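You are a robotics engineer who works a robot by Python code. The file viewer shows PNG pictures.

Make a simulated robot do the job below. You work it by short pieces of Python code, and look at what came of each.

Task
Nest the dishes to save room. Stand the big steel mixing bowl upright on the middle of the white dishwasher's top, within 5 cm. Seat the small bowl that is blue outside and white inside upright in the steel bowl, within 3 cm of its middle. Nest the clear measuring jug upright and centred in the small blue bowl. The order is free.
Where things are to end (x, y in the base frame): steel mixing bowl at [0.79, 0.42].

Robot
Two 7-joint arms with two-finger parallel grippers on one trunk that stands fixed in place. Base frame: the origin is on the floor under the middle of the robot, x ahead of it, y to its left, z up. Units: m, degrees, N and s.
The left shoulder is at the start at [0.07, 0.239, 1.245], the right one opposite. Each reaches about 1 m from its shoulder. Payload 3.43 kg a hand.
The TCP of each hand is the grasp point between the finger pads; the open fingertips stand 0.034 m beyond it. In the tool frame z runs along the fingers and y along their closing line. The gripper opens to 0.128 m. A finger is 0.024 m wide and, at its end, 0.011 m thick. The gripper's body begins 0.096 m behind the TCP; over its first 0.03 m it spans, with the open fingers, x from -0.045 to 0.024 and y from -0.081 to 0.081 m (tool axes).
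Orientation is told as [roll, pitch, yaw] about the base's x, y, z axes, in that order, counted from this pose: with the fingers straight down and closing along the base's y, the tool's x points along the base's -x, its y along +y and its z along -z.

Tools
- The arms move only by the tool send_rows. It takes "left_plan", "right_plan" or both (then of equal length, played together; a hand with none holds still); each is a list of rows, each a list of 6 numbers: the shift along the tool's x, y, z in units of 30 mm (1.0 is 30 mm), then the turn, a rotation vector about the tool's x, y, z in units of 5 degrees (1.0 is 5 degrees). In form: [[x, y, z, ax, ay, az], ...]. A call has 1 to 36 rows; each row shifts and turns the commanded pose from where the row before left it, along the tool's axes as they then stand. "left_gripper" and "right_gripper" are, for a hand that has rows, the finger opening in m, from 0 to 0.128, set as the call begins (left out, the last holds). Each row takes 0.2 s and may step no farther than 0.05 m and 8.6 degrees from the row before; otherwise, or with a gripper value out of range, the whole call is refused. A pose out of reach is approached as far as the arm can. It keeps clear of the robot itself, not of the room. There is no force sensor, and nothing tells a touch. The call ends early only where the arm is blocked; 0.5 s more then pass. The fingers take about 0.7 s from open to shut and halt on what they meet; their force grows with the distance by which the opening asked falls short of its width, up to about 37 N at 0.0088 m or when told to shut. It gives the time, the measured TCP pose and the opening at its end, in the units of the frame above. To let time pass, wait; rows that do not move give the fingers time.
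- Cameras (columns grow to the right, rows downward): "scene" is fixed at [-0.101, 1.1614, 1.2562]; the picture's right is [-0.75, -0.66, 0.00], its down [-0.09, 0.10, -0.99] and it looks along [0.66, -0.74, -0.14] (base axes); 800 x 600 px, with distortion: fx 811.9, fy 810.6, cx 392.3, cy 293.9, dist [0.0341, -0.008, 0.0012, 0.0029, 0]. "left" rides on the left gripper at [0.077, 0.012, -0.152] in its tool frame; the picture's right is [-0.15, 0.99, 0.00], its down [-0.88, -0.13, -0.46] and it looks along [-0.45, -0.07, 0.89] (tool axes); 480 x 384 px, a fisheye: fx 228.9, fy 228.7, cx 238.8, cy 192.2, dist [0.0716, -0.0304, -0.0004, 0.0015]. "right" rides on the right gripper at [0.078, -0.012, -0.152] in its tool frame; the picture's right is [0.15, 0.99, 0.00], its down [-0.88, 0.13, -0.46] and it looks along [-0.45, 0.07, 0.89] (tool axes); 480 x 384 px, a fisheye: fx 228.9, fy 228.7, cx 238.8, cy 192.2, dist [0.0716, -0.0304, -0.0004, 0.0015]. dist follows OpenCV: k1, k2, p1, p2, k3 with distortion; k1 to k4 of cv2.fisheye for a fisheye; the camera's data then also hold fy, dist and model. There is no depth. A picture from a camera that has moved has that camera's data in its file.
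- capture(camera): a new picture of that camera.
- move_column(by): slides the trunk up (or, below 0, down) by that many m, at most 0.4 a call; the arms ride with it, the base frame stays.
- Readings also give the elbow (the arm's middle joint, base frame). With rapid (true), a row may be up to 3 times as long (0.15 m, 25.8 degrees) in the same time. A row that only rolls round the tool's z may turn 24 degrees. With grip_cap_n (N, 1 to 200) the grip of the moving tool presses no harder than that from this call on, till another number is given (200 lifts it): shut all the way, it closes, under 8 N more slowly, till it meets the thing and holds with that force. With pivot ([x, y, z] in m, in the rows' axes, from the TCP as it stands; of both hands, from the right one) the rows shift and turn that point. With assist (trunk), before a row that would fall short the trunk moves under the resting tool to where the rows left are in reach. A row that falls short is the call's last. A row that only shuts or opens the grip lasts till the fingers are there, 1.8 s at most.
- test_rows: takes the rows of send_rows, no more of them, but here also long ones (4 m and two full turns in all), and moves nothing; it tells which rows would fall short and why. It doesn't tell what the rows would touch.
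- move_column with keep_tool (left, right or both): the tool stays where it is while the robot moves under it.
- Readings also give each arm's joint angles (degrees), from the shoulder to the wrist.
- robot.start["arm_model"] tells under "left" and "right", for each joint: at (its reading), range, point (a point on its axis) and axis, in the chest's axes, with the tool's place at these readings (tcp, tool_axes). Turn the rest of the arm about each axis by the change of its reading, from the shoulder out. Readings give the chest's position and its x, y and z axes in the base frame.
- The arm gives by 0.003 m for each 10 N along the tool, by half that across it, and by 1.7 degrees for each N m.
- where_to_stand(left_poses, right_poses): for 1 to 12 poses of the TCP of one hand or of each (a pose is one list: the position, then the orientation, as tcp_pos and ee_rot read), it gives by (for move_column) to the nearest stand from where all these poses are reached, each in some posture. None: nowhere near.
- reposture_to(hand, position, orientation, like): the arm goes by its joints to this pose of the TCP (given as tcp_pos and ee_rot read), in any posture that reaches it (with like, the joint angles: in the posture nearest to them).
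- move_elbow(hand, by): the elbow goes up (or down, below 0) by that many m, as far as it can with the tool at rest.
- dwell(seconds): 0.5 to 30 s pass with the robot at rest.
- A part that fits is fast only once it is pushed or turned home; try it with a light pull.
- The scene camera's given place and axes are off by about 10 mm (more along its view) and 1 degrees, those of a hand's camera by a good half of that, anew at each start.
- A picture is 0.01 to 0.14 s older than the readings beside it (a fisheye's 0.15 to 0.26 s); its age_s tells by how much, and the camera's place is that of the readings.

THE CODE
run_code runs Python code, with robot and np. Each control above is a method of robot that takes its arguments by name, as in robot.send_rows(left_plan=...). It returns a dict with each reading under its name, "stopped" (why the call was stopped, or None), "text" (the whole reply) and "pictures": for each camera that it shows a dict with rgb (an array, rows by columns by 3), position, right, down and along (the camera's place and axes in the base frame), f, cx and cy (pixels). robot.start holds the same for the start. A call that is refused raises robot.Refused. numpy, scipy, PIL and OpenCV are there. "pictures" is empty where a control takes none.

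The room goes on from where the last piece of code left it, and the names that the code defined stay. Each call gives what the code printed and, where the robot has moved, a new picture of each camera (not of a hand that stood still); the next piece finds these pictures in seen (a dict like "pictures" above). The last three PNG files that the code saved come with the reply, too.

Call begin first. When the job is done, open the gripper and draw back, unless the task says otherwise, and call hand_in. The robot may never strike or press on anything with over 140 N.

Request:
begin()

```text
The code runs in /workdir/runs/start0.
t: 0.0
left_tcp_pos: [0.4879, 0.5108, 1.2178]
left_ee_rot: [-0.1, 0.0, 0.1]
left_opening: 0.1281
left_joint angles: [-15.3, 120.3, 21.7, 102.4, 119.1, -87.4, 21.7]
left_elbow: [0.1602, 0.6014, 1.4535]
right_tcp_pos: [0.5909, 0.0953, 1.2307]
right_ee_rot: [-0.1, 0.1, 0.0]
right_opening: 0.1278
right_joint angles: [104.2, 0.3, -74.6, 73.7, -80.3, 108.4, -103.1]
right_elbow: [0.4847, -0.2124, 1.3549]
trunk travel left (down, up): [-0.725, 0.215]
chest position: [0.0049, 0.0021, 1.2438]
chest axes: [[1.0, 0.0004, -0.0037], [-0.0004, 1.0, -0.0022], [0.0037, 0.0022, 1.0]]
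at 0 s; pictures: scene, right, left
```

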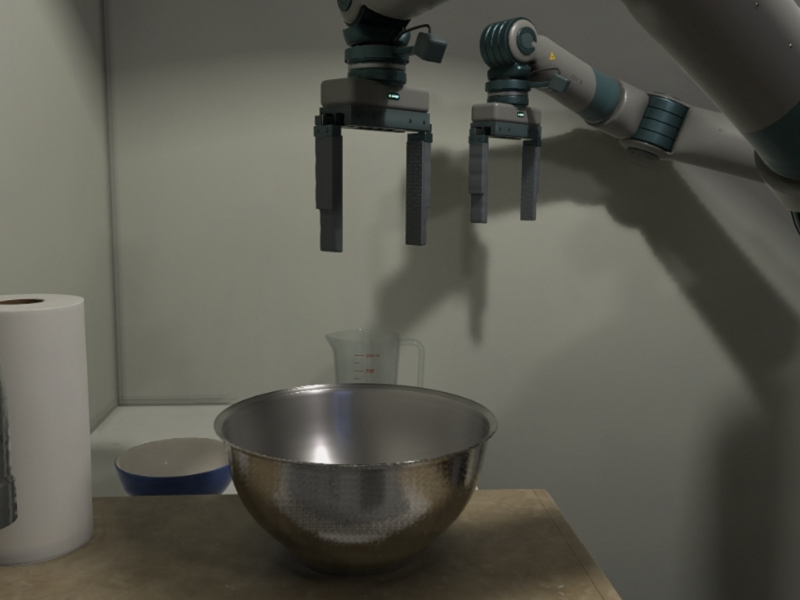

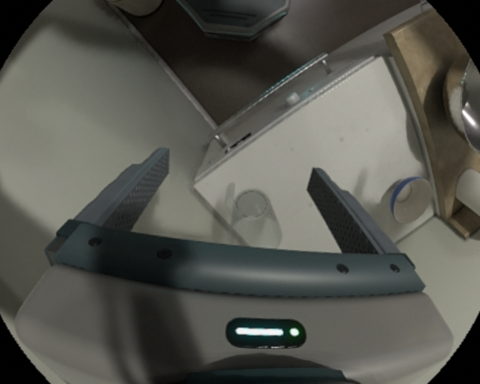

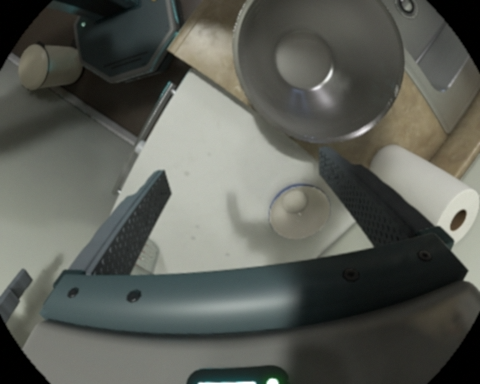

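```python
import numpy as np, cv2
from PIL import Image
s=robot.start
for k,v in s.items():
    if k=='pictures':
        for c,p in v.items():
            print(c,{kk:(vv if kk!='rgb' else vv.shape) for kk,vv in p.items()})
    else: print(k,v)
for c,p in s['pictures'].items():
    im=Image.fromarray(p['rgb']); f=2 if c=='scene' else 3
    im.resize((im.width*f,im.height*f),Image.LANCZOS).save(f'{c}_0.png')
```

```text
stopped None
text t: 0.0
left_tcp_pos: [0.4879, 0.5108, 1.2178]
left_ee_rot: [-0.1, 0.0, 0.1]
left_opening: 0.1281
left_joint angles: [-15.3, 120.3, 21.7, 102.4, 119.1, -87.4, 21.7]
left_elbow: [0.1602, 0.6014, 1.4535]
right_tcp_pos: [0.5909, 0.0953, 1.2307]
right_ee_rot: [-0.1, 0.1, 0.0]
right_opening: 0.1278
right_joint angles: [104.2, 0.3, -74.6, 73.7, -80.3, 108.4, -103.1]
right_elbow: [0.4847, -0.2124, 1.3549]
trunk travel left (down, up): [-0.725, 0.215]
chest position: [0.0049, 0.0021, 1.2438]
chest axes: [[1.0, 0.0004, -0.0037], [-0.0004, 1.0, -0.0022], [0.0037, 0.0022, 1.0]]
t 0.0
left_tcp_pos [0.4879, 0.5108, 1.2178]
left_ee_rot [-0.1, 0.0, 0.1]
left_opening 0.1281
left_joint angles [-15.3, 120.3, 21.7, 102.4, 119.1, -87.4, 21.7]
left_elbow [0.1602, 0.6014, 1.4535]
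right_tcp_pos [0.5909, 0.0953, 1.2307]
right_ee_rot [-0.1, 0.1, 0.0]
right_opening 0.1278
right_joint angles [104.2, 0.3, -74.6, 73.7, -80.3, 108.4, -103.1]
right_elbow [0.4847, -0.2124, 1.3549]
trunk travel left (down, up) [-0.725, 0.215]
chest position [0.0049, 0.0021, 1.2438]
chest axes [[1.0, 0.0004, -0.0037], [-0.0004, 1.0, -0.0022], [0.0037, 0.0022, 1.0]]
scene {'position': array([-0.101 ,  1.1614,  1.2562]), 'right': array([-0.748 , -0.6637,  0.    ]), 'down': array([-0.0903,  0.1017, -0.9907]), 'along': array([ 0.6576, -0.741 , -0.136 ]), 'f': 811.9, 'cx': 392.3, 'cy': 293.9, 'fy': 810.6, 'dist': array([ 0.0341, -0.008 ,  0.0012,  0.0029,  0.    ]), 'model': 'radial', 'age_s': 0.132, 'rgb': (600, 800, 3)}
right {'position': array([0.5145, 0.0829, 1.3835]), 'right': array([-0.1466,  0.9892, -0.001 ]), 'down': array([0.8812, 0.1311, 0.4542]), 'along': array([ 0.4494,  0.0658, -0.8909]), 'f': 228.9, 'cx': 238.8, 'cy': 192.2, 'fy': 228.7, 'dist': array([ 0.0716, -0.0304, -0.0004,  0.0015]), 'model': 'fisheye', 'age_s': 0.224, 'rgb': (384, 480, 3)}
left {'position': array([0.4114, 0.5201, 1.3694]), 'right': array([ 0.1455,  0.9893, -0.0012]), 'down': array([ 0.8811, -0.129 ,  0.4551]), 'along': array([ 0.4501, -0.0673, -0.8904]), 'f': 228.9, 'cx': 238.8, 'cy': 192.2, 'fy': 228.7, 'dist': array([ 0.0716, -0.0304, -0.0004,  0.0015]), 'model': 'fisheye', 'age_s': 0.222, 'rgb': (384, 480, 3)}
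arm_model {'left': {'at': [-15.28, 120.28, 21.69, 102.42, 119.13, -87.4, 21.67], 'range': [[-66.0, 170.0], [-23.0, 147.0], [-147.0, 147.0], [2.0, 144.0], [-164.0, 164.0], [-115.0, 115.0], [-172.0, 172.0]], 'point': [[0.0653, 0.1605, 0.001], [0.0653, 0.2367, 0.0011], [0.0822, 0.3475, 0.064], [0.1535, 0.6001, 0.2127], [0.2646, 0.5867, 0.2244], [0.4773, 0.5025, 0.2152], [0.4776, 0.5027, 0.1602]], 'axis': [[0.0, -1.0, -0.0022], [0.9656, 0.0006, -0.2599], [-0.131, -0.8625, -0.4888], [0.1484, 0.4705, -0.8698], [-0.9291, 0.3677, 0.0404], [-0.3682, -0.9297, -0.006], [-0.0069, -0.0037, 1.0]], 'slides': [False, False, False, False, False, False, False], 'tcp': [0.4789, 0.5034, -0.0208], 'tool_axes': [[-1.0, -0.0011, -0.0069], [-0.0012, 1.0, 0.0037], [0.0069, 0.0037, -1.0]]}, 'right': {'at': [104.16, 0.28, -74.62, 73.7, -80.27, 108.36, -103.08], 'range': [[-66.0, 170.0], [-23.0, 147.0], [-147.0, 147.0], [2.0, 144.0], [-164.0, 164.0], [-115.0, 115.0], [-172.0, 172.0]], 'point': [[0.0653, -0.166, 0.0002], [0.0653, -0.2422, 0.0001], [0.1898, -0.2429, 0.032], [0.4783, -0.213, 0.1149], [0.5322, -0.1226, 0.1547], [0.5809, 0.0888, 0.2278], [0.5813, 0.0889, 0.1728]], 'axis': [[0.0, -1.0, -0.0022], [0.2483, 0.0021, -0.9687], [0.9687, -0.0054, 0.2483], [-0.2406, -0.2672, 0.9331], [0.2131, 0.9234, 0.3194], [-0.974, 0.2265, -0.0052], [0.0061, 0.0034, -1.0]], 'slides': [False, False, False, False, False, False, False], 'tcp': [0.5824, 0.0896, -0.0082], 'tool_axes': [[-1.0, 0.0002, -0.0061], [0.0002, 1.0, 0.0034], [0.0061, 0.0034, -1.0]]}}
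at 0 s; pictures: scene_0.png, right_0.png, left_0.png
```

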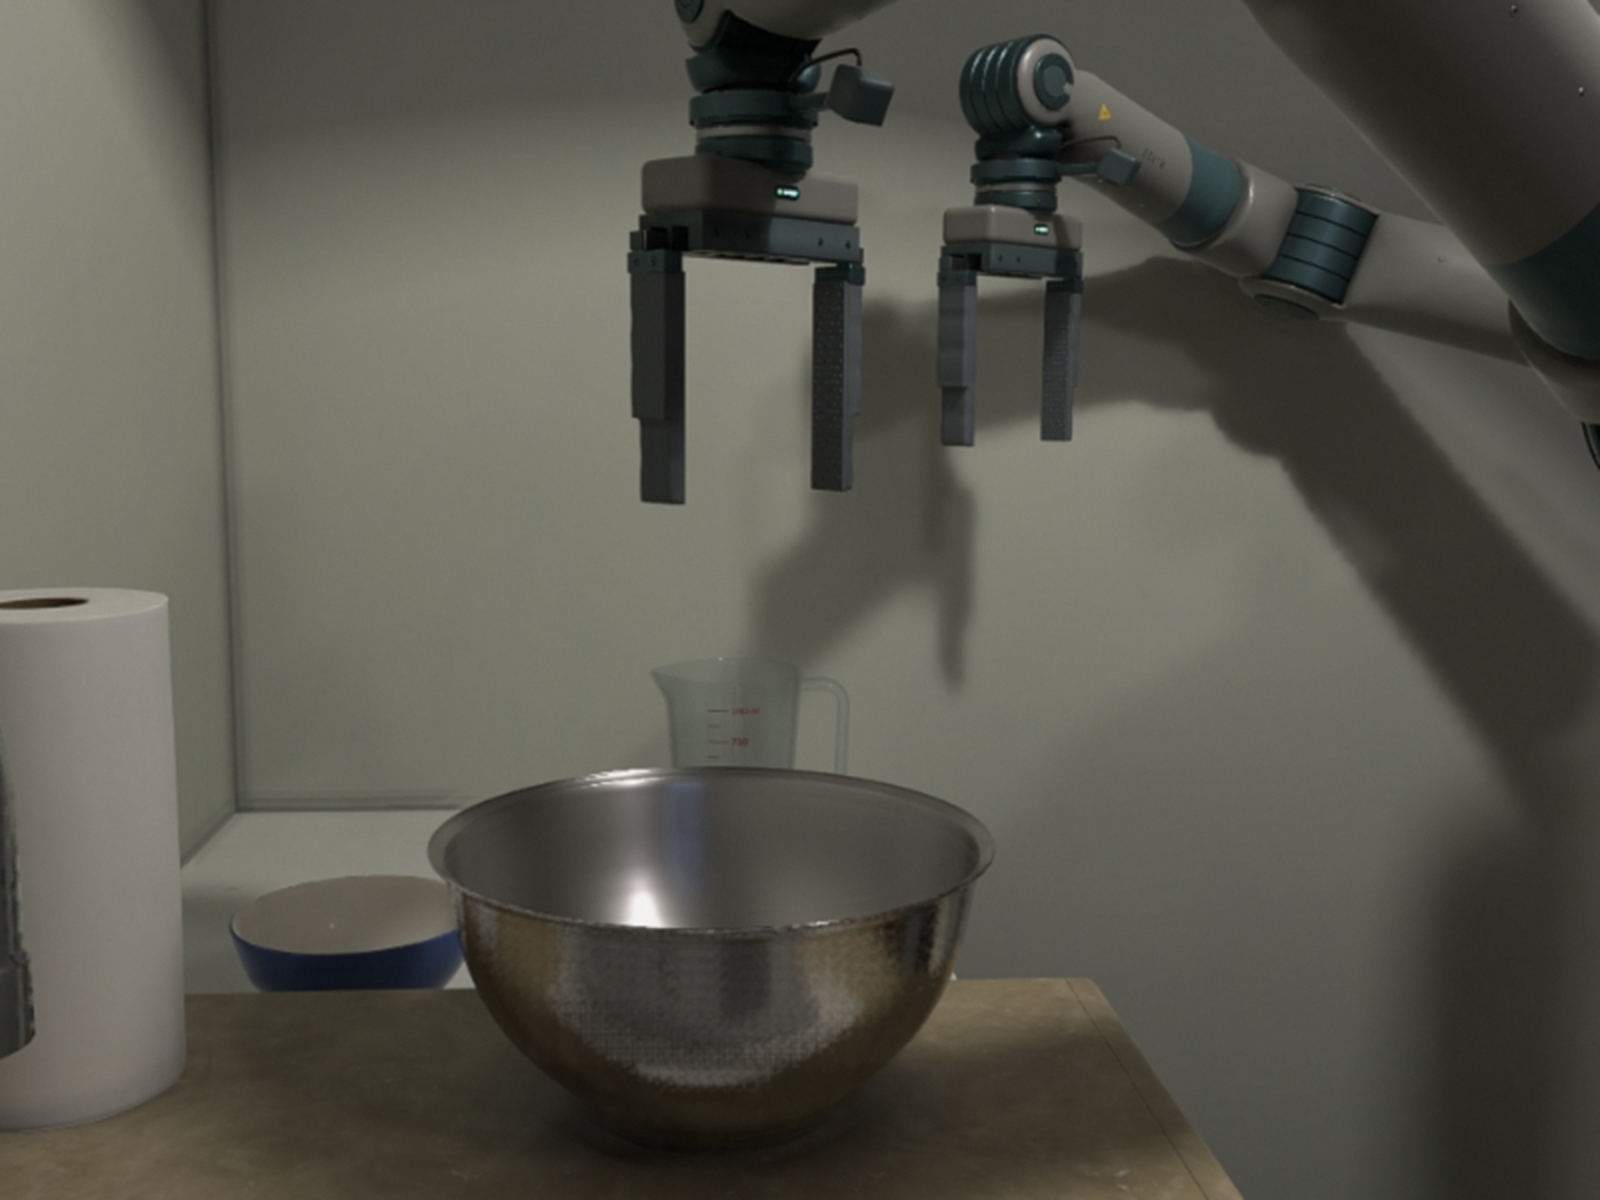

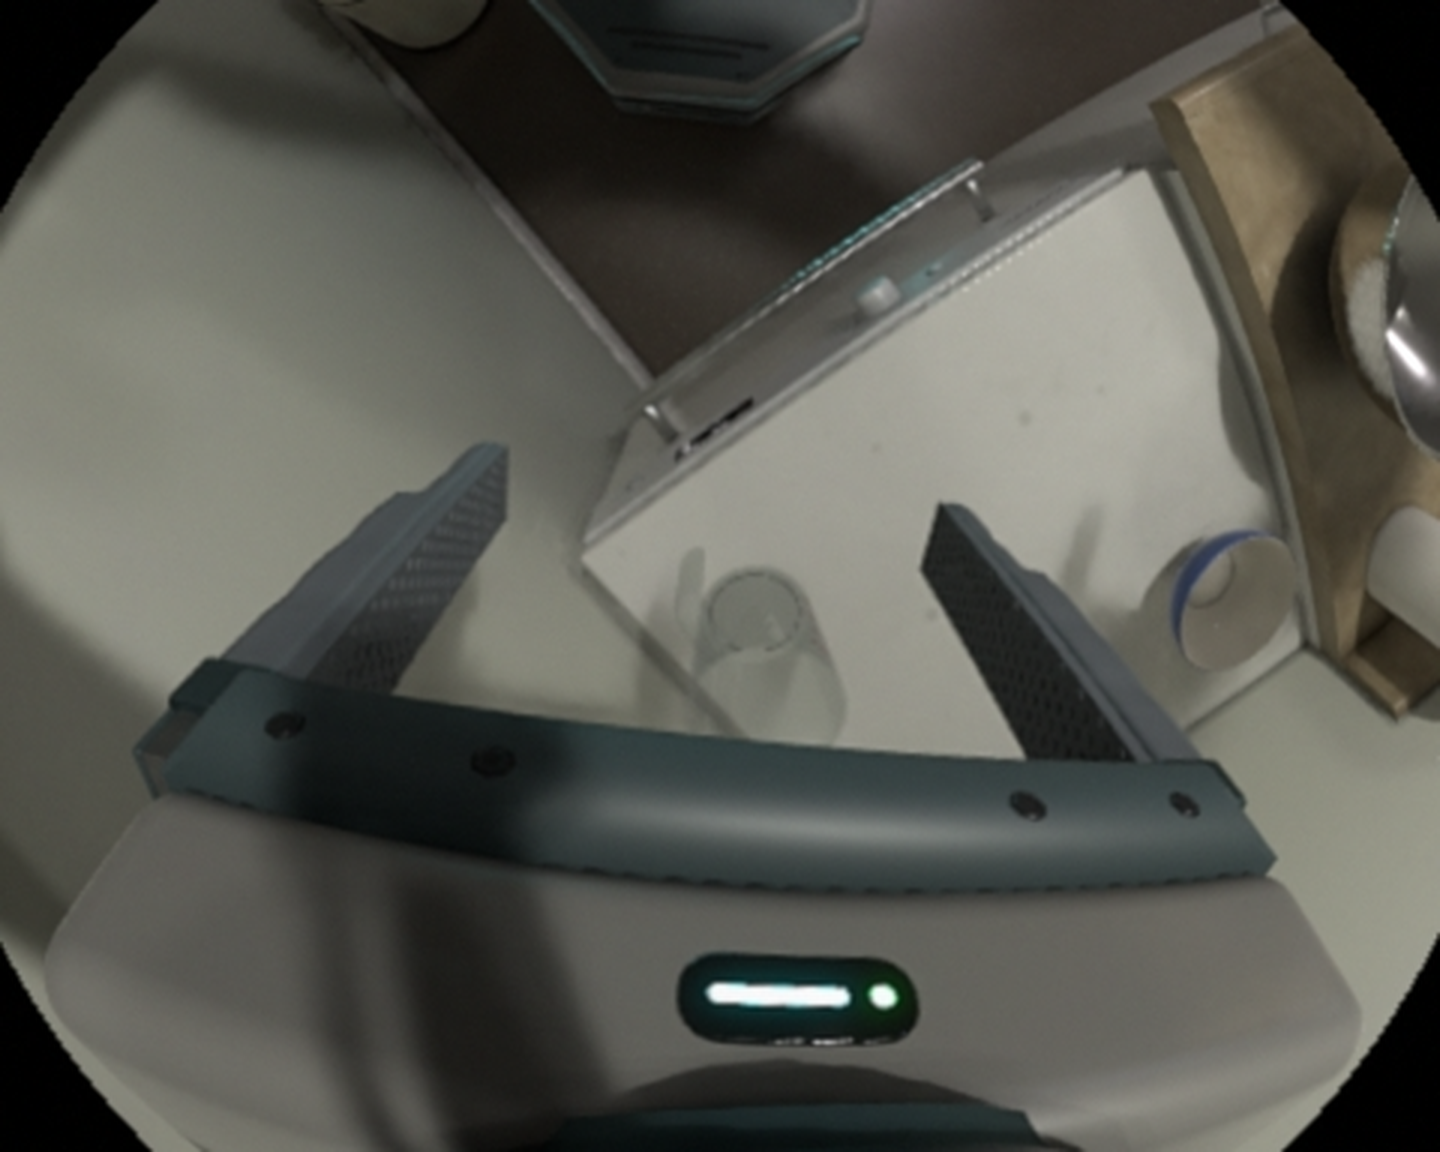

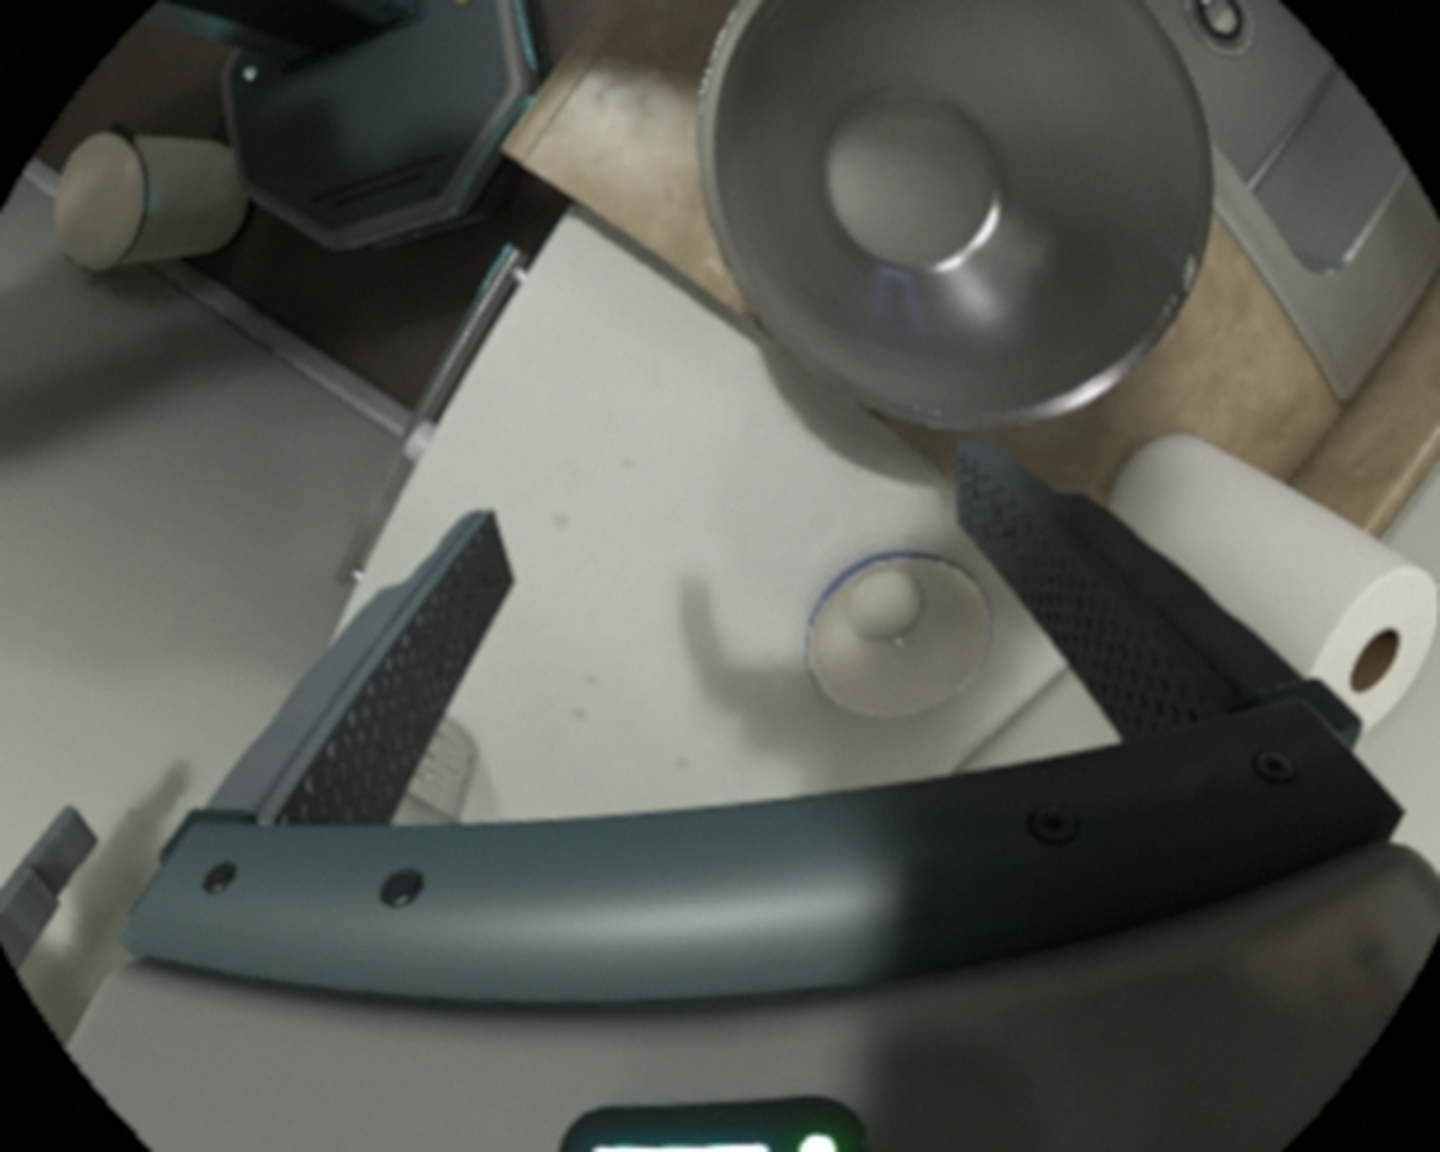

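```python
from scipy.spatial.transform import Rotation as Rot
from scipy.optimize import least_squares
def Kof(p): return np.array([[p['f'],0,p['cx']],[0,p['fy'],p['cy']],[0,0,1.]])
def Rc(p): return np.stack([p['right'],p['down'],p['along']],1)
def rays(p,uv):
    uv=np.asarray(uv,float).reshape(-1,2)
    if p['model']=='fisheye':
        x=(uv[:,0]-p['cx'])/p['f']; y=(uv[:,1]-p['cy'])/p['fy']
        td=np.hypot(x,y); k=p['dist']; th=td.copy()
        for _ in range(20):
            fv=th*(1+k[0]*th**2+k[1]*th**4+k[2]*th**6+k[3]*th**8)-td
            df=1+3*k[0]*th**2+5*k[1]*th**4+7*k[2]*th**6+9*k[3]*th**8
            th=th-fv/df
        s=np.sin(th)/np.maximum(td,1e-9)
        d=np.stack([x*s,y*s,np.cos(th)],1)
    else:
        n=cv2.undistortPoints(uv.reshape(-1,1,2),Kof(p),np.array(p['dist'])).reshape(-1,2)
        d=np.c_[n,np.ones(len(n))]; d/=np.linalg.norm(d,axis=1)[:,None]
    return d@Rc(p).T
def proj(p,P):
    P=np.asarray(P,float).reshape(-1,3)
    c=(P-p['position'])@Rc(p)
    if p['model']=='fisheye':
        r=np.hypot(c[:,0],c[:,1]); th=np.arctan2(r,c[:,2]); k=p['dist']
        td=th*(1+k[0]*th**2+k[1]*th**4+k[2]*th**6+k[3]*th**8)
        s=td/np.maximum(r,1e-9)
        return np.c_[p['cx']+p['f']*c[:,0]*s,p['cy']+p['fy']*c[:,1]*s]
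    return cv2.projectPoints(c.reshape(-1,1,3),np.zeros(3),np.zeros(3),Kof(p),np.array(p['dist']))[0].reshape(-1,2)
def onz(p,uv,z):
    d=rays(p,uv); t=(z-p['position'][2])/d[:,2]
    return p['position']+d*t[:,None]
def tri(obs):
    A=np.zeros((3,3));b=np.zeros(3)
    for p,uv in obs:
        d=rays(p,uv)[0]; M=np.eye(3)-np.outer(d,d); A+=M;b+=M@p['position']
    X=np.linalg.solve(A,b)
    return X,[np.round(proj(p,X)[0]-uv,1) for p,uv in obs]
def fitcircle(obs,x0):
    # obs: list of (pic, uv points); horizontal circle x,y,z,r
    def res(x):
        out=[]
        t=np.linspace(0,2*np.pi,1440)
        C=np.c_[x[0]+x[3]*np.cos(t),x[1]+x[3]*np.sin(t),np.full_like(t,x[2])]
        for p,uv in obs:
            q=proj(p,C); uv=np.asarray(uv,float)
            for w in uv:
                dd=np.linalg.norm(q-w,axis=1); i=dd.argmin()
                a=q[i-1 if i>0 else -2]; b=q[i+1 if i<len(q)-1 else 1]
                tt=(b-a)/np.linalg.norm(b-a); e=w-q[i]
                out.append(e[0]*tt[1]-e[1]*tt[0])
        return np.array(out)
    r=least_squares(res,x0,x_scale=0.01,diff_step=1e-3)
    return r.x,np.round(r.fun,1)
P0=s['pictures']; S0,L0,R0=P0['scene'],P0['left'],P0['right']
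def f3(l): return (np.array(l,float)+0.5)/3-0.5
def f2(l): return (np.array(l,float)+0.5)/2-0.5
# steel rim
print(fitcircle([(S0,f2([[428,852],[995,850],[710,767],[720,933],[550,915],[900,908],[560,783],[870,785]])),
  (L0,f3([[698,130],[1213,190],[970,429],[760,325],[1160,335],[735,10],[1150,10],[860,407]]))],[0.4,0.65,1.05,0.14]))
# blue rim
print(fitcircle([(S0,f2([[230,925],[370,876],[340,954],[280,891],[430,941]])),
  (L0,f3([[808,650],[992,620],[885,717],[910,556],[840,587],[960,690]])),
  (R0,f3([[1181,635],[1298,585],[1210,670],[1262,536],[1205,570]]))],[0.7,0.6,0.9,0.07]))
# DW corner
print(tri([(L0,f3([570,217])),(R0,f3([1143,170]))]))
print(tri([(L0,f3([560,520])),(R0,f3([1025,418]))]))
print(tri([(L0,f3([628,463])),(R0,f3([1102,389]))]))
print(tri([(L0,f3([502,152])),(R0,f3([1152,105])),(S0,f2([1090,979]))]))
```

```text
(array([0.39090477, 0.64860272, 1.04683743, 0.12710259]), array([-3.7,  6.7,  0.8, -0.6,  1. ,  2. ,  0.7,  4.6, -5.1, -0.1,  4.1,
       -0.9,  3.5, -7.2, -3.1,  1.4]))
(array([0.72948897, 0.6340524 , 0.90272745, 0.07963019]), array([ -6. , -17.2,  21.1, -14.7,  12. ,  -2.7,   3.7,   0.3,   0.2,
        -1.1,   2.2,   1.1,   0.9,   6.1,  -4.1,  -2.7]))
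(array([0.36772698, 0.41503636, 0.83440175]), [array([-0.2, -0.4]), array([-0. ,  0.4])])
(array([0.60206971, 0.35741693, 0.84340358]), [array([-0.4, -0.9]), array([0.1, 0.9])])
(array([0.5623946 , 0.42359086, 0.84157929]), [array([-0.5, -1.1]), array([0.1, 1.1])])
(array([0.33594322, 0.38658672, 0.90826248]), [array([-2.2,  7.5]), array([6.7, 3.2]), array([16.1,  7.8])])
at 0 s; pictures: none, as the robot has not moved
```

```python
R00=np.diag([-1.,1,-1])
def rpy2R(r): return Rot.from_euler('xyz',r,degrees=True).as_matrix()@R00
def R2rpy(R): return Rot.from_matrix(R@R00.T).as_euler('xyz',degrees=True)
state=dict(robot.start)
def upd(r):
    for k,v in r.items():
        if k not in('pictures','text'): state[k]=v
    return r
def pose(h): return np.array(state[h+'_tcp_pos'],float),rpy2R(state[h+'_ee_rot'])
def mkrows(p0,Ra,p1,Rb,step=0.025,ang=5.0,n=None,ease=True):
    rv=Rot.from_matrix(Ra.T@Rb).as_rotvec()
    if n is None:
        n=int(max(1,np.ceil(np.linalg.norm(p1-p0)/step),np.ceil(np.degrees(np.linalg.norm(rv))/ang)))
    w=np.ones(n)
    if ease and n>=3: w=np.r_[0.33,0.67,np.ones(n-2),0.67,0.33]
    ss=np.r_[0,np.cumsum(w)/w.sum()]
    rows=[]
    for a,b in zip(ss[:-1],ss[1:]):
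        Rk=Ra@Rot.from_rotvec(rv*a).as_matrix()
        d=Rk.T@((p1-p0)*(b-a))
        rows.append([float(x) for x in np.r_[d/0.03,np.degrees(rv*(b-a))/5]])
    return rows
def show(r,h):
    print(h,'t',r['t'],'pos',r[h+'_tcp_pos'],'rot',r[h+'_ee_rot'],'open',r[h+'_opening'],'elbow',r[h+'_elbow'],'q',r[h+'_joint angles'],'stopped',r['stopped'])
def go(h,p1,rpy=None,R=None,step=0.025,ang=5.0,grip=None,test=False,**kw):
    p0,Ra=pose(h)
    Rb=R if R is not None else (Ra if rpy is None else rpy2R(rpy))
    rows=mkrows(p0,Ra,np.array(p1,float),Rb,step,ang)
    if test:
        return robot.test_rows(**{h+'_plan':rows})['text']
    for i in range(0,len(rows),36):
        a={h+'_plan':rows[i:i+36]}
        if grip is not None: a[h+'_gripper']=grip
        r=upd(robot.send_rows(**a,**kw))
        if r['stopped']: break
    show(r,h)
    return r
views={'S0':S0,'L0':L0,'R0':R0}
def cap(c,name=None,f=None):
    r=robot.capture(camera=c); p=r['pictures'][c]
    if name:
        views[name]=p
        f=f or (2 if c=='scene' else 3)
        im=Image.fromarray(p['rgb']); im.resize((im.width*f,im.height*f),Image.LANCZOS).save(name+'.png')
    return p
print(go('left',[0.68,0.52,1.22],[0,0,0],test=True))
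r=go('left',[0.68,0.52,1.22],[0,0,0])
print(r['text']); print(r['pictures'].keys())
robot.dwell(seconds=0.5)
cap('left','L1');
```

```text
every row is in reach
left t 3.4 pos [0.6779, 0.5166, 1.2221] rot [-0.2, 0.1, 0.1] open 0.1281 elbow [0.336, 0.5052, 1.4568] q [-46.3, 139.7, 33.2, 60.2, 129.5, -86.9, 2.5] stopped None
t: 3.4
left_tcp_pos: [0.6779, 0.5166, 1.2221]
left_ee_rot: [-0.2, 0.1, 0.1]
left_opening: 0.1281
left_joint angles: [-46.3, 139.7, 33.2, 60.2, 129.5, -86.9, 2.5]
left_elbow: [0.336, 0.5052, 1.4568]
right_tcp_pos: [0.5909, 0.095, 1.2308]
right_ee_rot: [-0.1, 0.1, 0.0]
right_opening: 0.1278
right_joint angles: [104.2, 0.2, -74.6, 73.8, -80.2, 108.4, -103.0]
right_elbow: [0.4844, -0.2104, 1.3572]
left joints allow a turn about the tool's z of: [180.0, -170.0]
trunk travel left (down, up): [-0.725, 0.215]
chest position: [0.0054, 0.0005, 1.244]
chest axes: [[1.0, 0.0, -0.0045], [0.0, 1.0, -0.0019], [0.0045, 0.0019, 1.0]]
dict_keys([])
at 4 s; pictures: scene, left, L1.png
```

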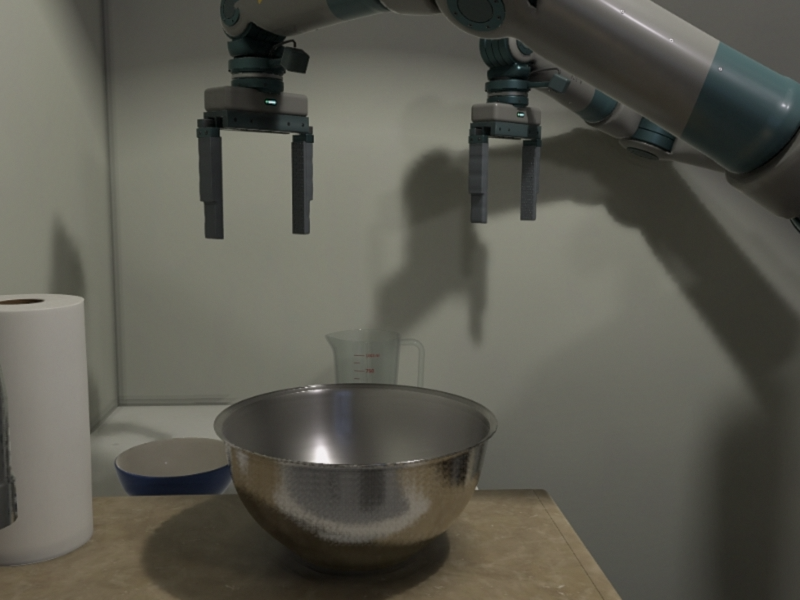

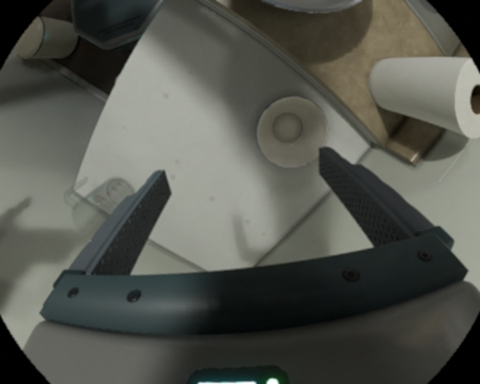

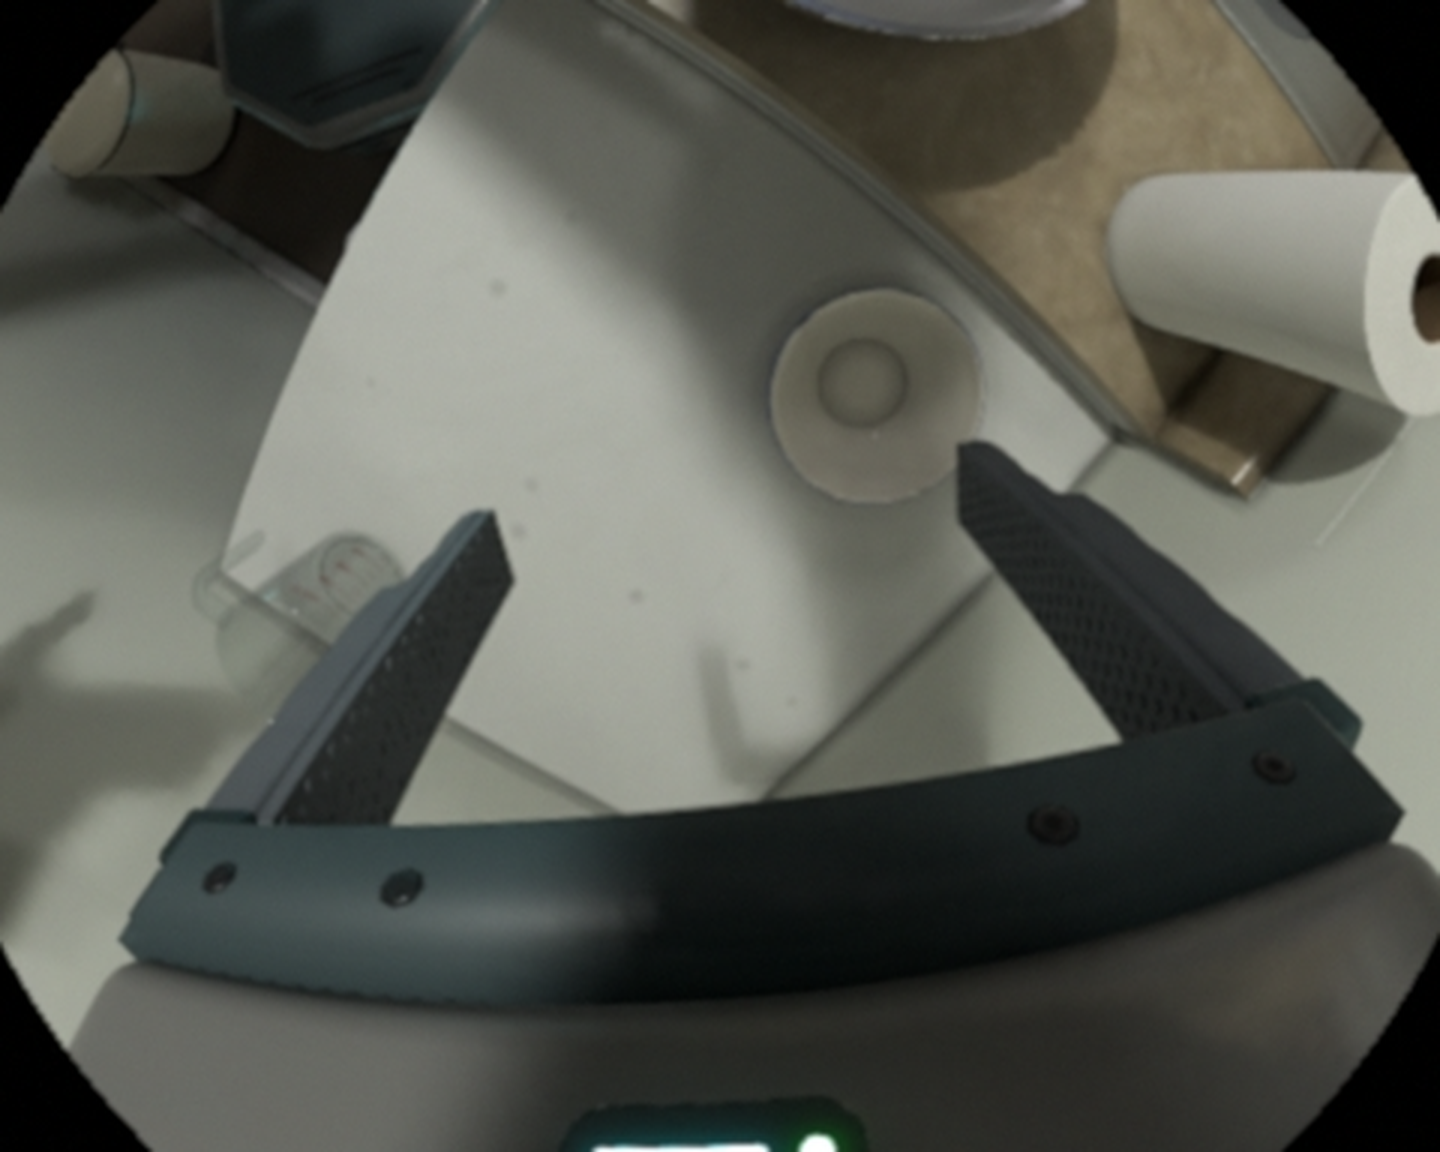

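```python
tcps={'L0':(np.array(robot.start['left_tcp_pos']),rpy2R(robot.start['left_ee_rot'])),'L1':pose('left')}
def capL(name):
    upd(robot.dwell(seconds=0.5)); p=cap('left',name); tcps[name]=pose('left'); return p
go('left',[0.70,0.36,1.14],[0,0,-55]); capL('L2')
go('left',[0.66,0.50,1.12],[0,0,50]); capL('L3')
go('left',[0.62,0.52,1.24],[0,0,50])
go('left',[0.42,0.64,1.24],[0,0,30]); capL('L4');
```

```text
left t 7.1 pos [0.701, 0.3601, 1.1377] rot [0.0, 0.3, -54.9] open 0.1281 elbow [0.3783, 0.4659, 1.4341] q [-54.8, 144.8, 44.0, 75.0, 123.7, -77.2, -30.6] stopped None
left t 12.5 pos [0.6593, 0.499, 1.1199] rot [-0.3, -0.3, 49.7] open 0.1281 elbow [0.3285, 0.5218, 1.4471] q [-46.4, 137.5, 25.0, 75.8, 129.5, -70.8, 58.0] stopped None
left t 15.1 pos [0.6191, 0.5213, 1.2407] rot [-0.3, 0.3, 50.1] open 0.1281 elbow [0.2734, 0.5317, 1.482] q [-35.3, 134.8, 27.9, 73.3, 128.6, -85.9, 56.6] stopped None
left t 18.1 pos [0.4209, 0.6399, 1.2407] rot [0.1, -0.2, 29.6] open 0.1281 elbow [0.0877, 0.6388, 1.4013] q [5.9, 110.5, 7.2, 93.6, 111.2, -101.1, 35.6] stopped None
at 19 s; pictures: scene, left, L2.png, L3.png, L4.png
```

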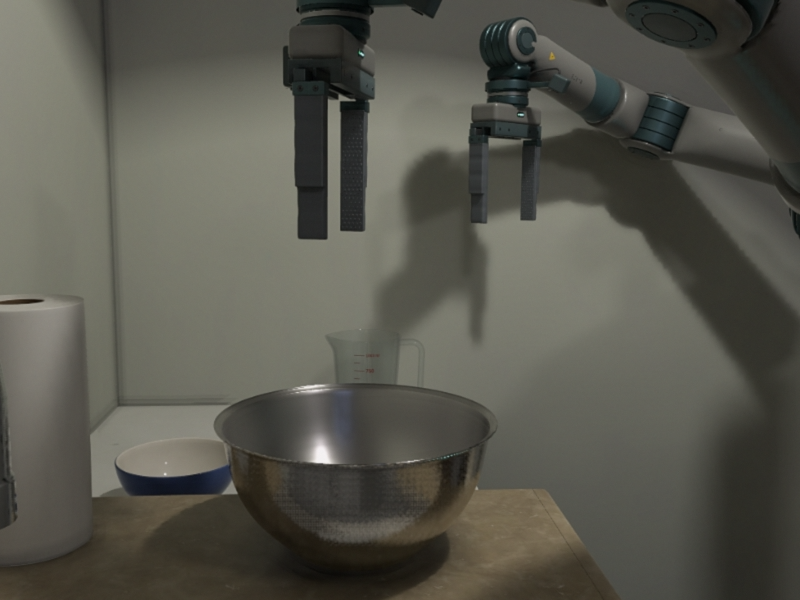

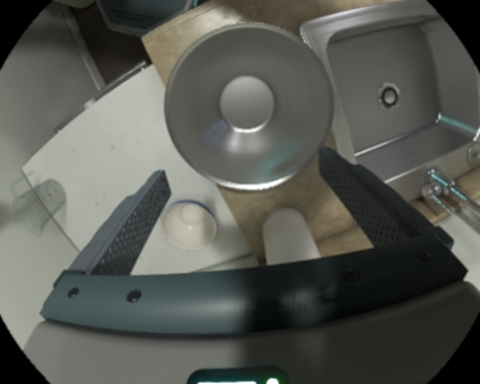

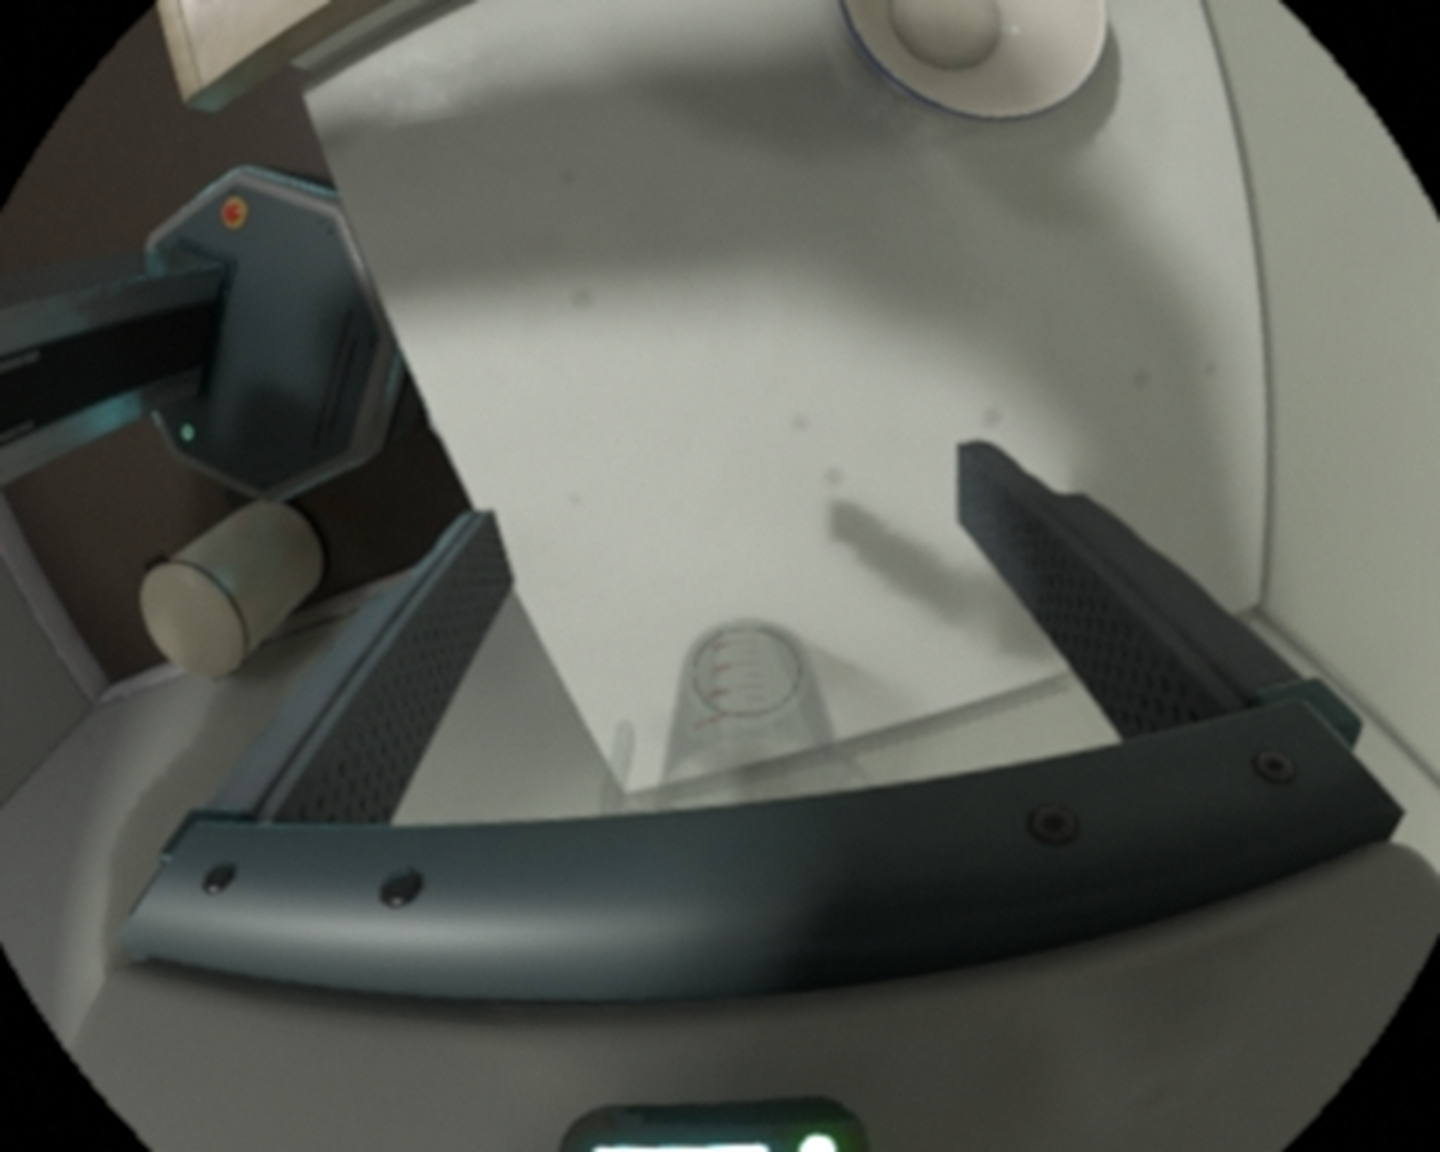

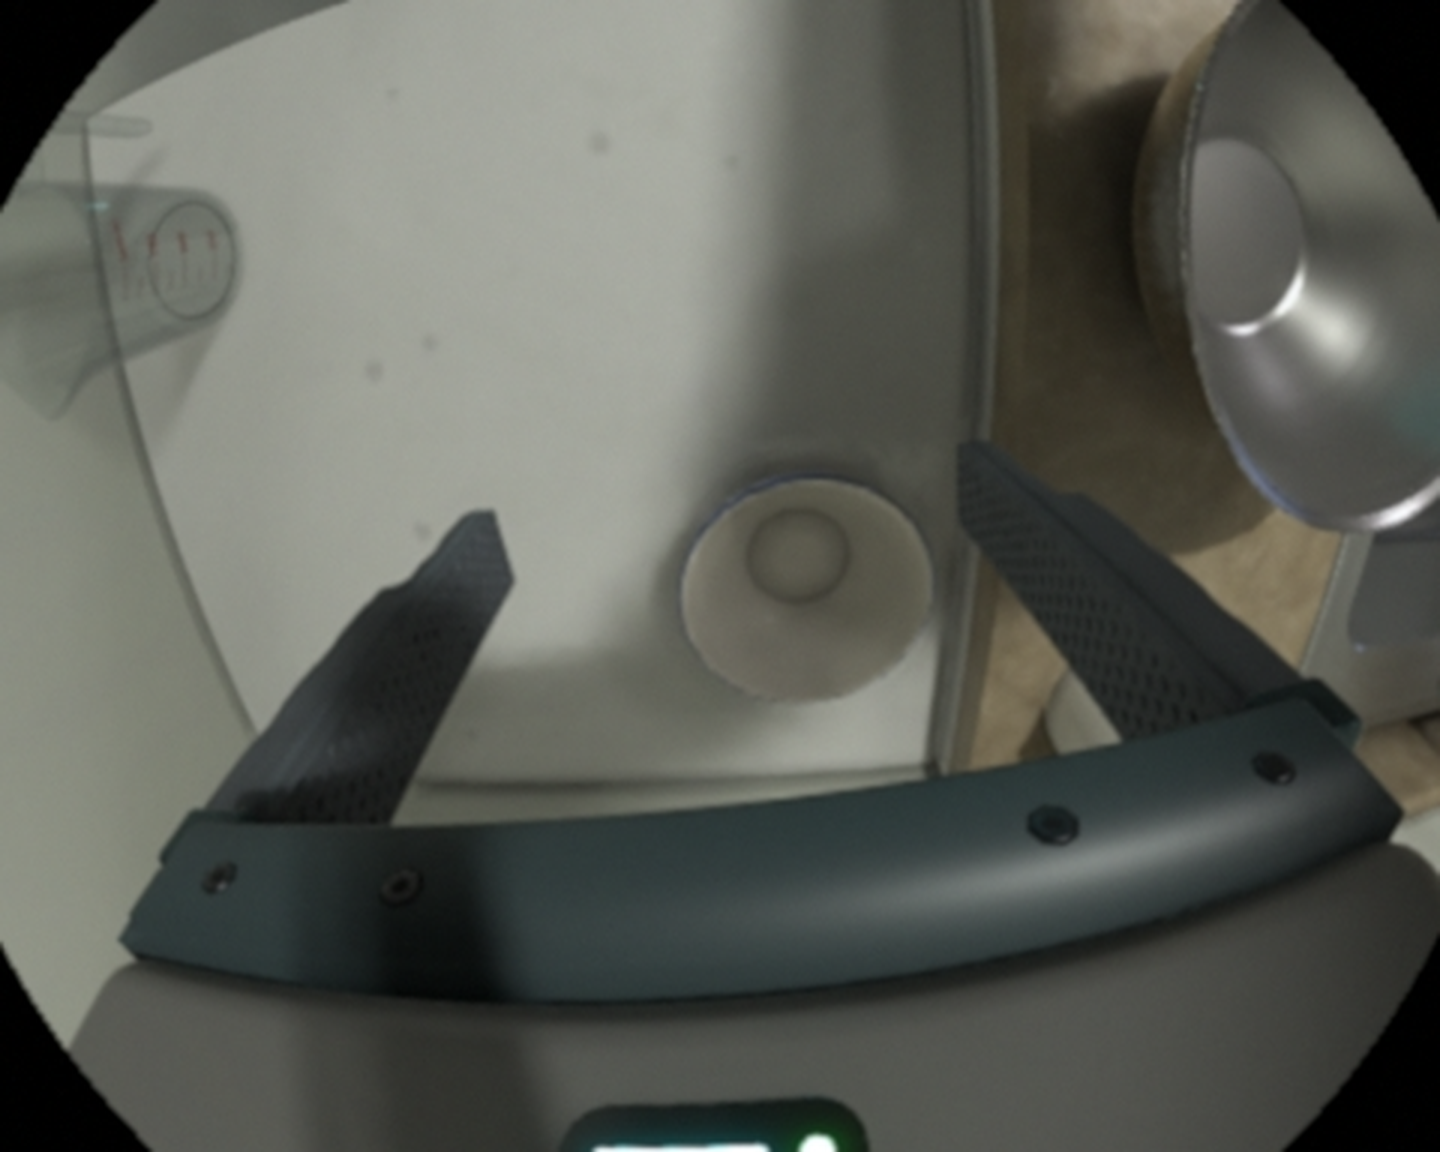

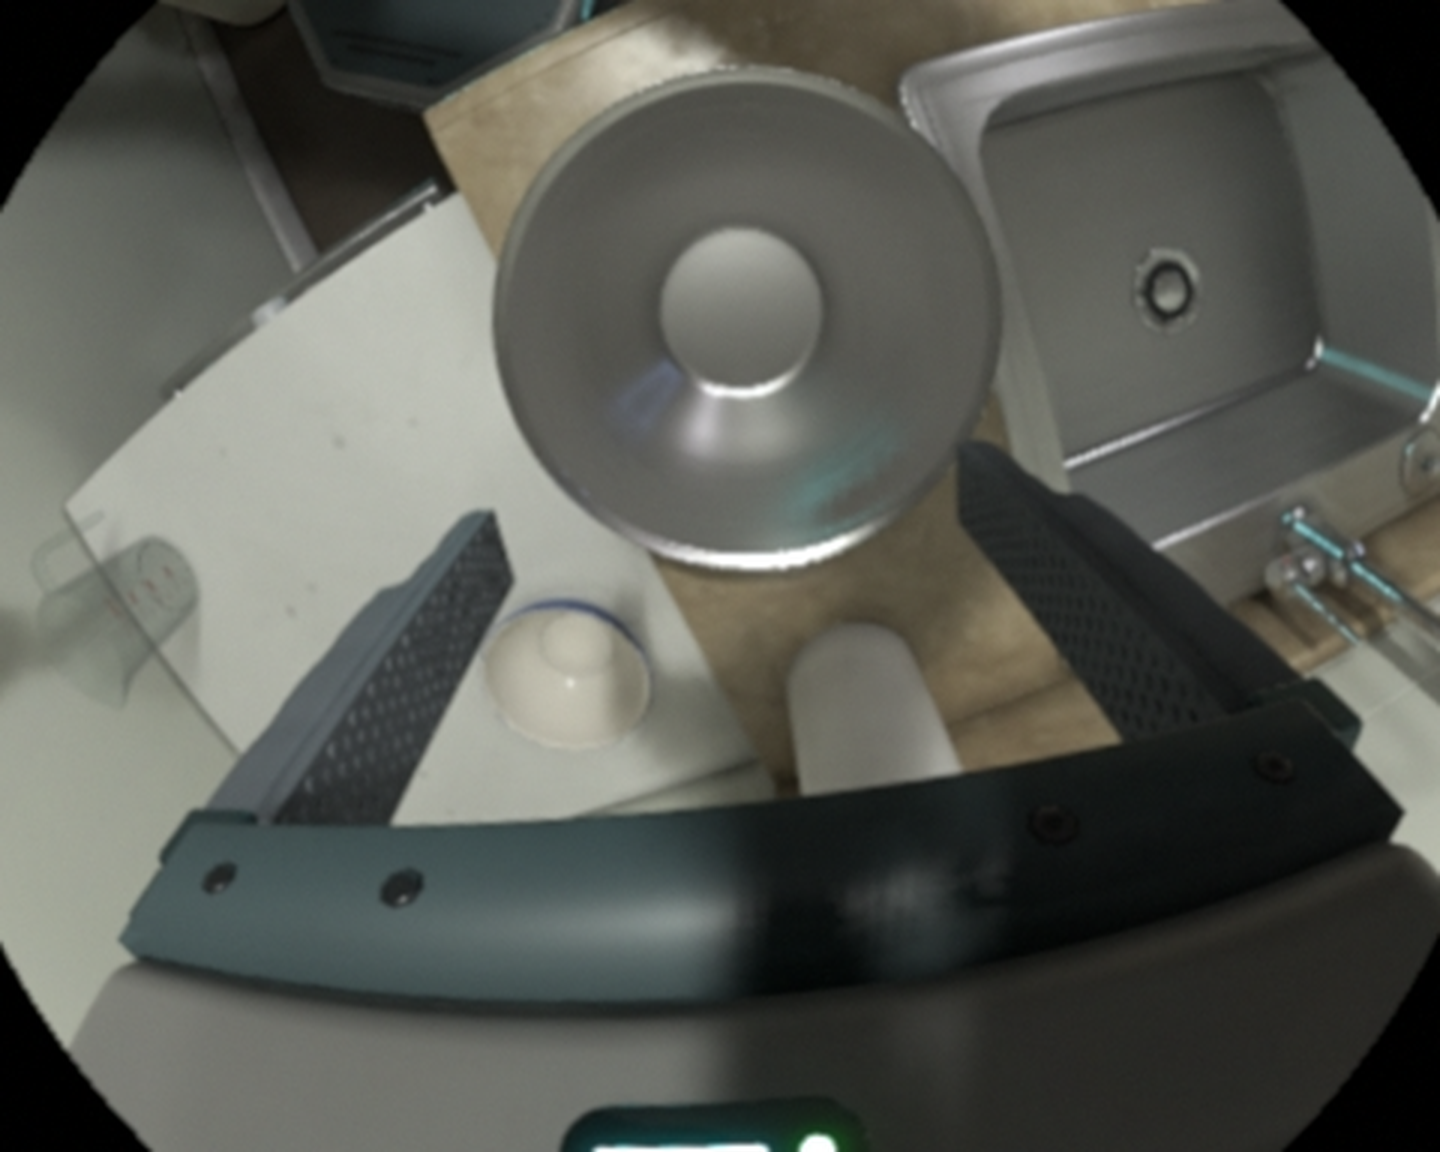

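```python
tcps['R0']=(np.array(robot.start['right_tcp_pos']),rpy2R(robot.start['right_ee_rot']))
feat={
'A':dict(L0=(560,520),L1=(498,287),L2=(582,298),L3=(599,143),L4=(339,441),R0=(1025,418)),
'B':dict(L0=(628,463),L1=(570,216),L2=(568,177),L3=(732,161),L4=(412,422),R0=(1102,389)),
'C':dict(L1=(370,382),L2=(575,498),L3=(392,93),L4=(223,452),R0=(877,448)),
'D':dict(L0=(592,680),L1=(531,485),L2=(799,423),L3=(430,343),L4=(312,588)),
'E':dict(L0=(579,714),L1=(519,531),L2=(834,475),L3=(374,371),L4=(291,611),R0=(930,615)),
'F':dict(L0=(683,763),L1=(636,596),L2=(992,417),L3=(422,531)),
'G':dict(L1=(743,664),L2=(1141,379)),
'H':dict(L1=(791,701),L2=(1210,369),L3=(470,734)),
'c1':dict(L0=(570,217),L2=(303,94),R0=(1143,170)),
'c2':dict(L1=(222,570),L2=(626,793),L3=(86,121),L4=(64,508),R0=(583,555)),
'c3':dict(L1=(1115,435),L3=(927,766),R0=(1305,645)),
'k1':dict(L0=(502,152),L2=(186,100),L4=(424,114),R0=(1152,105)),
}
def corr(p,x):
    q=dict(p); Rm=Rc(p); R2=Rm@Rot.from_rotvec(x[3:6]).as_matrix()
    q['position']=p['position']+Rm@x[:3]; q['right'],q['down'],q['along']=R2.T
    return q
names=list(feat)
X0=np.array([tri([(views[v],f3(uv)) for v,uv in feat[n].items()])[0] for n in names])
tipsT=np.array([[0.012,-0.064,0.034],[-0.012,-0.064,0.034],[0.012,0.064,0.034],[-0.012,0.064,0.034]])
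tipL=f3([[494,511],[514,579],[958,447],[958,520]]); tipR=f3([[508,446],[508,517],[941,503],[921,570]])
def res(x,wt=0.5):
    cl,cr=x[:6],x[6:12]; X=x[12:].reshape(-1,3); out=[]
    V={v:corr(views[v],cl if v[0]=='L' else cr) for v in ['L0','L1','L2','L3','L4','R0']}
    for i,n in enumerate(names):
        for v,uv in feat[n].items(): out+=list((proj(V[v],X[i])[0]-f3(uv))*(1 if len(n)==1 else 0.5))
    for v,t in (('L0',tipL),('R0',tipR)):
        pp,RR=tcps[v]; out+=list(wt*(proj(V[v],pp+tipsT@RR.T)-t).ravel())
    out+=list(cl[:3]/0.005*0.4)+list(cl[3:]/0.01*0.4)+list(cr[:3]/0.005*0.4)+list(cr[3:]/0.01*0.4)
    out+=list((X[:11,2]-X[:8,2].mean())/0.002*0.4)
    return np.array(out)
x0=np.r_[np.zeros(12),X0.ravel()]
print(np.round(res(x0,1)[-31-8:-23],1))
rr=least_squares(res,x0,x_scale=0.01)
CL,CR=rr.x[:6],rr.x[6:12]
print(CL.round(4),CR.round(4),np.sqrt((rr.fun**2).mean()))
print(np.round(res(rr.x,1),1))
FX=dict(zip(names,rr.x[12:].reshape(-1,3)))
for n in names: print(n,FX[n].round(4))
```

```text
[ 4.1  2.1  4.3  2.9 -6.6  3.3 -6.1  4.1  0.2  3.7 -0.5  5.1 -1.1  4.7
 -1.4  5.7]
[-0.0009  0.0019  0.0153  0.002  -0.0007 -0.0008] [-0.0019  0.0044  0.0005 -0.0001  0.0049  0.0121] 0.3655412443694799
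[ 0.1 -0.   0.2 -0.5 -0.2  0.2 -0.1  0.2 -0.1  0.4 -0.2  0.1 -0.2 -0.1
  0.5 -0.3 -0.6 -0.2 -0.3  0.4 -0.1  0.3 -0.5  0.2  0.4 -0.7  0.   0.2
 -0.1  0.2 -0.4  0.  -0.1  0.1 -0.1 -0.2  0.3 -0.6  0.1 -0.1 -0.5  0.2
 -0.3 -0.1  0.3 -0.1  0.1 -0.3 -0.1  0.6 -0.2  0.1  0.1  0.2  0.4 -0.3
 -0.2  0.1  0.3 -0.4 -0.1  0.2 -0.1  0.3  0.1  0.  -0.1  0.  -0.  -0.
 -0.1  0.3  0.3  0.1 -0.2 -0.4  0.2  0.1  0.1  0.3 -0.1 -0.4 -0.  -0.
  0.1 -0.2  0.2 -0.3 -0.1  0.9  0.3  0.1  0.  -0.1 -0.5 -0.2 -0.1 -0.4
  1.1  1.4  0.1  0.1  1.6 -0.7 -0.3 -1.5  0.6  1.3  0.4 -1.8  0.7  1.2
  0.5 -0.7  0.   1.  -0.5 -1.  -0.5  0.2 -0.1  0.2  1.2  0.1 -0.  -0.
 -0.1  0.3  0.  -0.   0.2  0.5 -0.1  0.1  0.1  0.  -0.3 -0.   0.1  0.1
  0.  -0.   0.2]
A [0.6063 0.3604 0.8457]
B [0.5671 0.4247 0.8467]
C [0.6541 0.2375 0.8469]
D [0.7636 0.35   0.8463]
E [0.8024 0.3282 0.8448]
F [0.8758 0.4149 0.8462]
G [0.9593 0.4961 0.8465]
H [1.0073 0.535  0.8466]
c1 [0.3762 0.417  0.8464]
c2 [0.7894 0.0048 0.8461]
c3 [0.7845 0.8358 0.847 ]
k1 [0.3286 0.3913 0.8965]
at 19 s; pictures: none, as the robot has not moved
```

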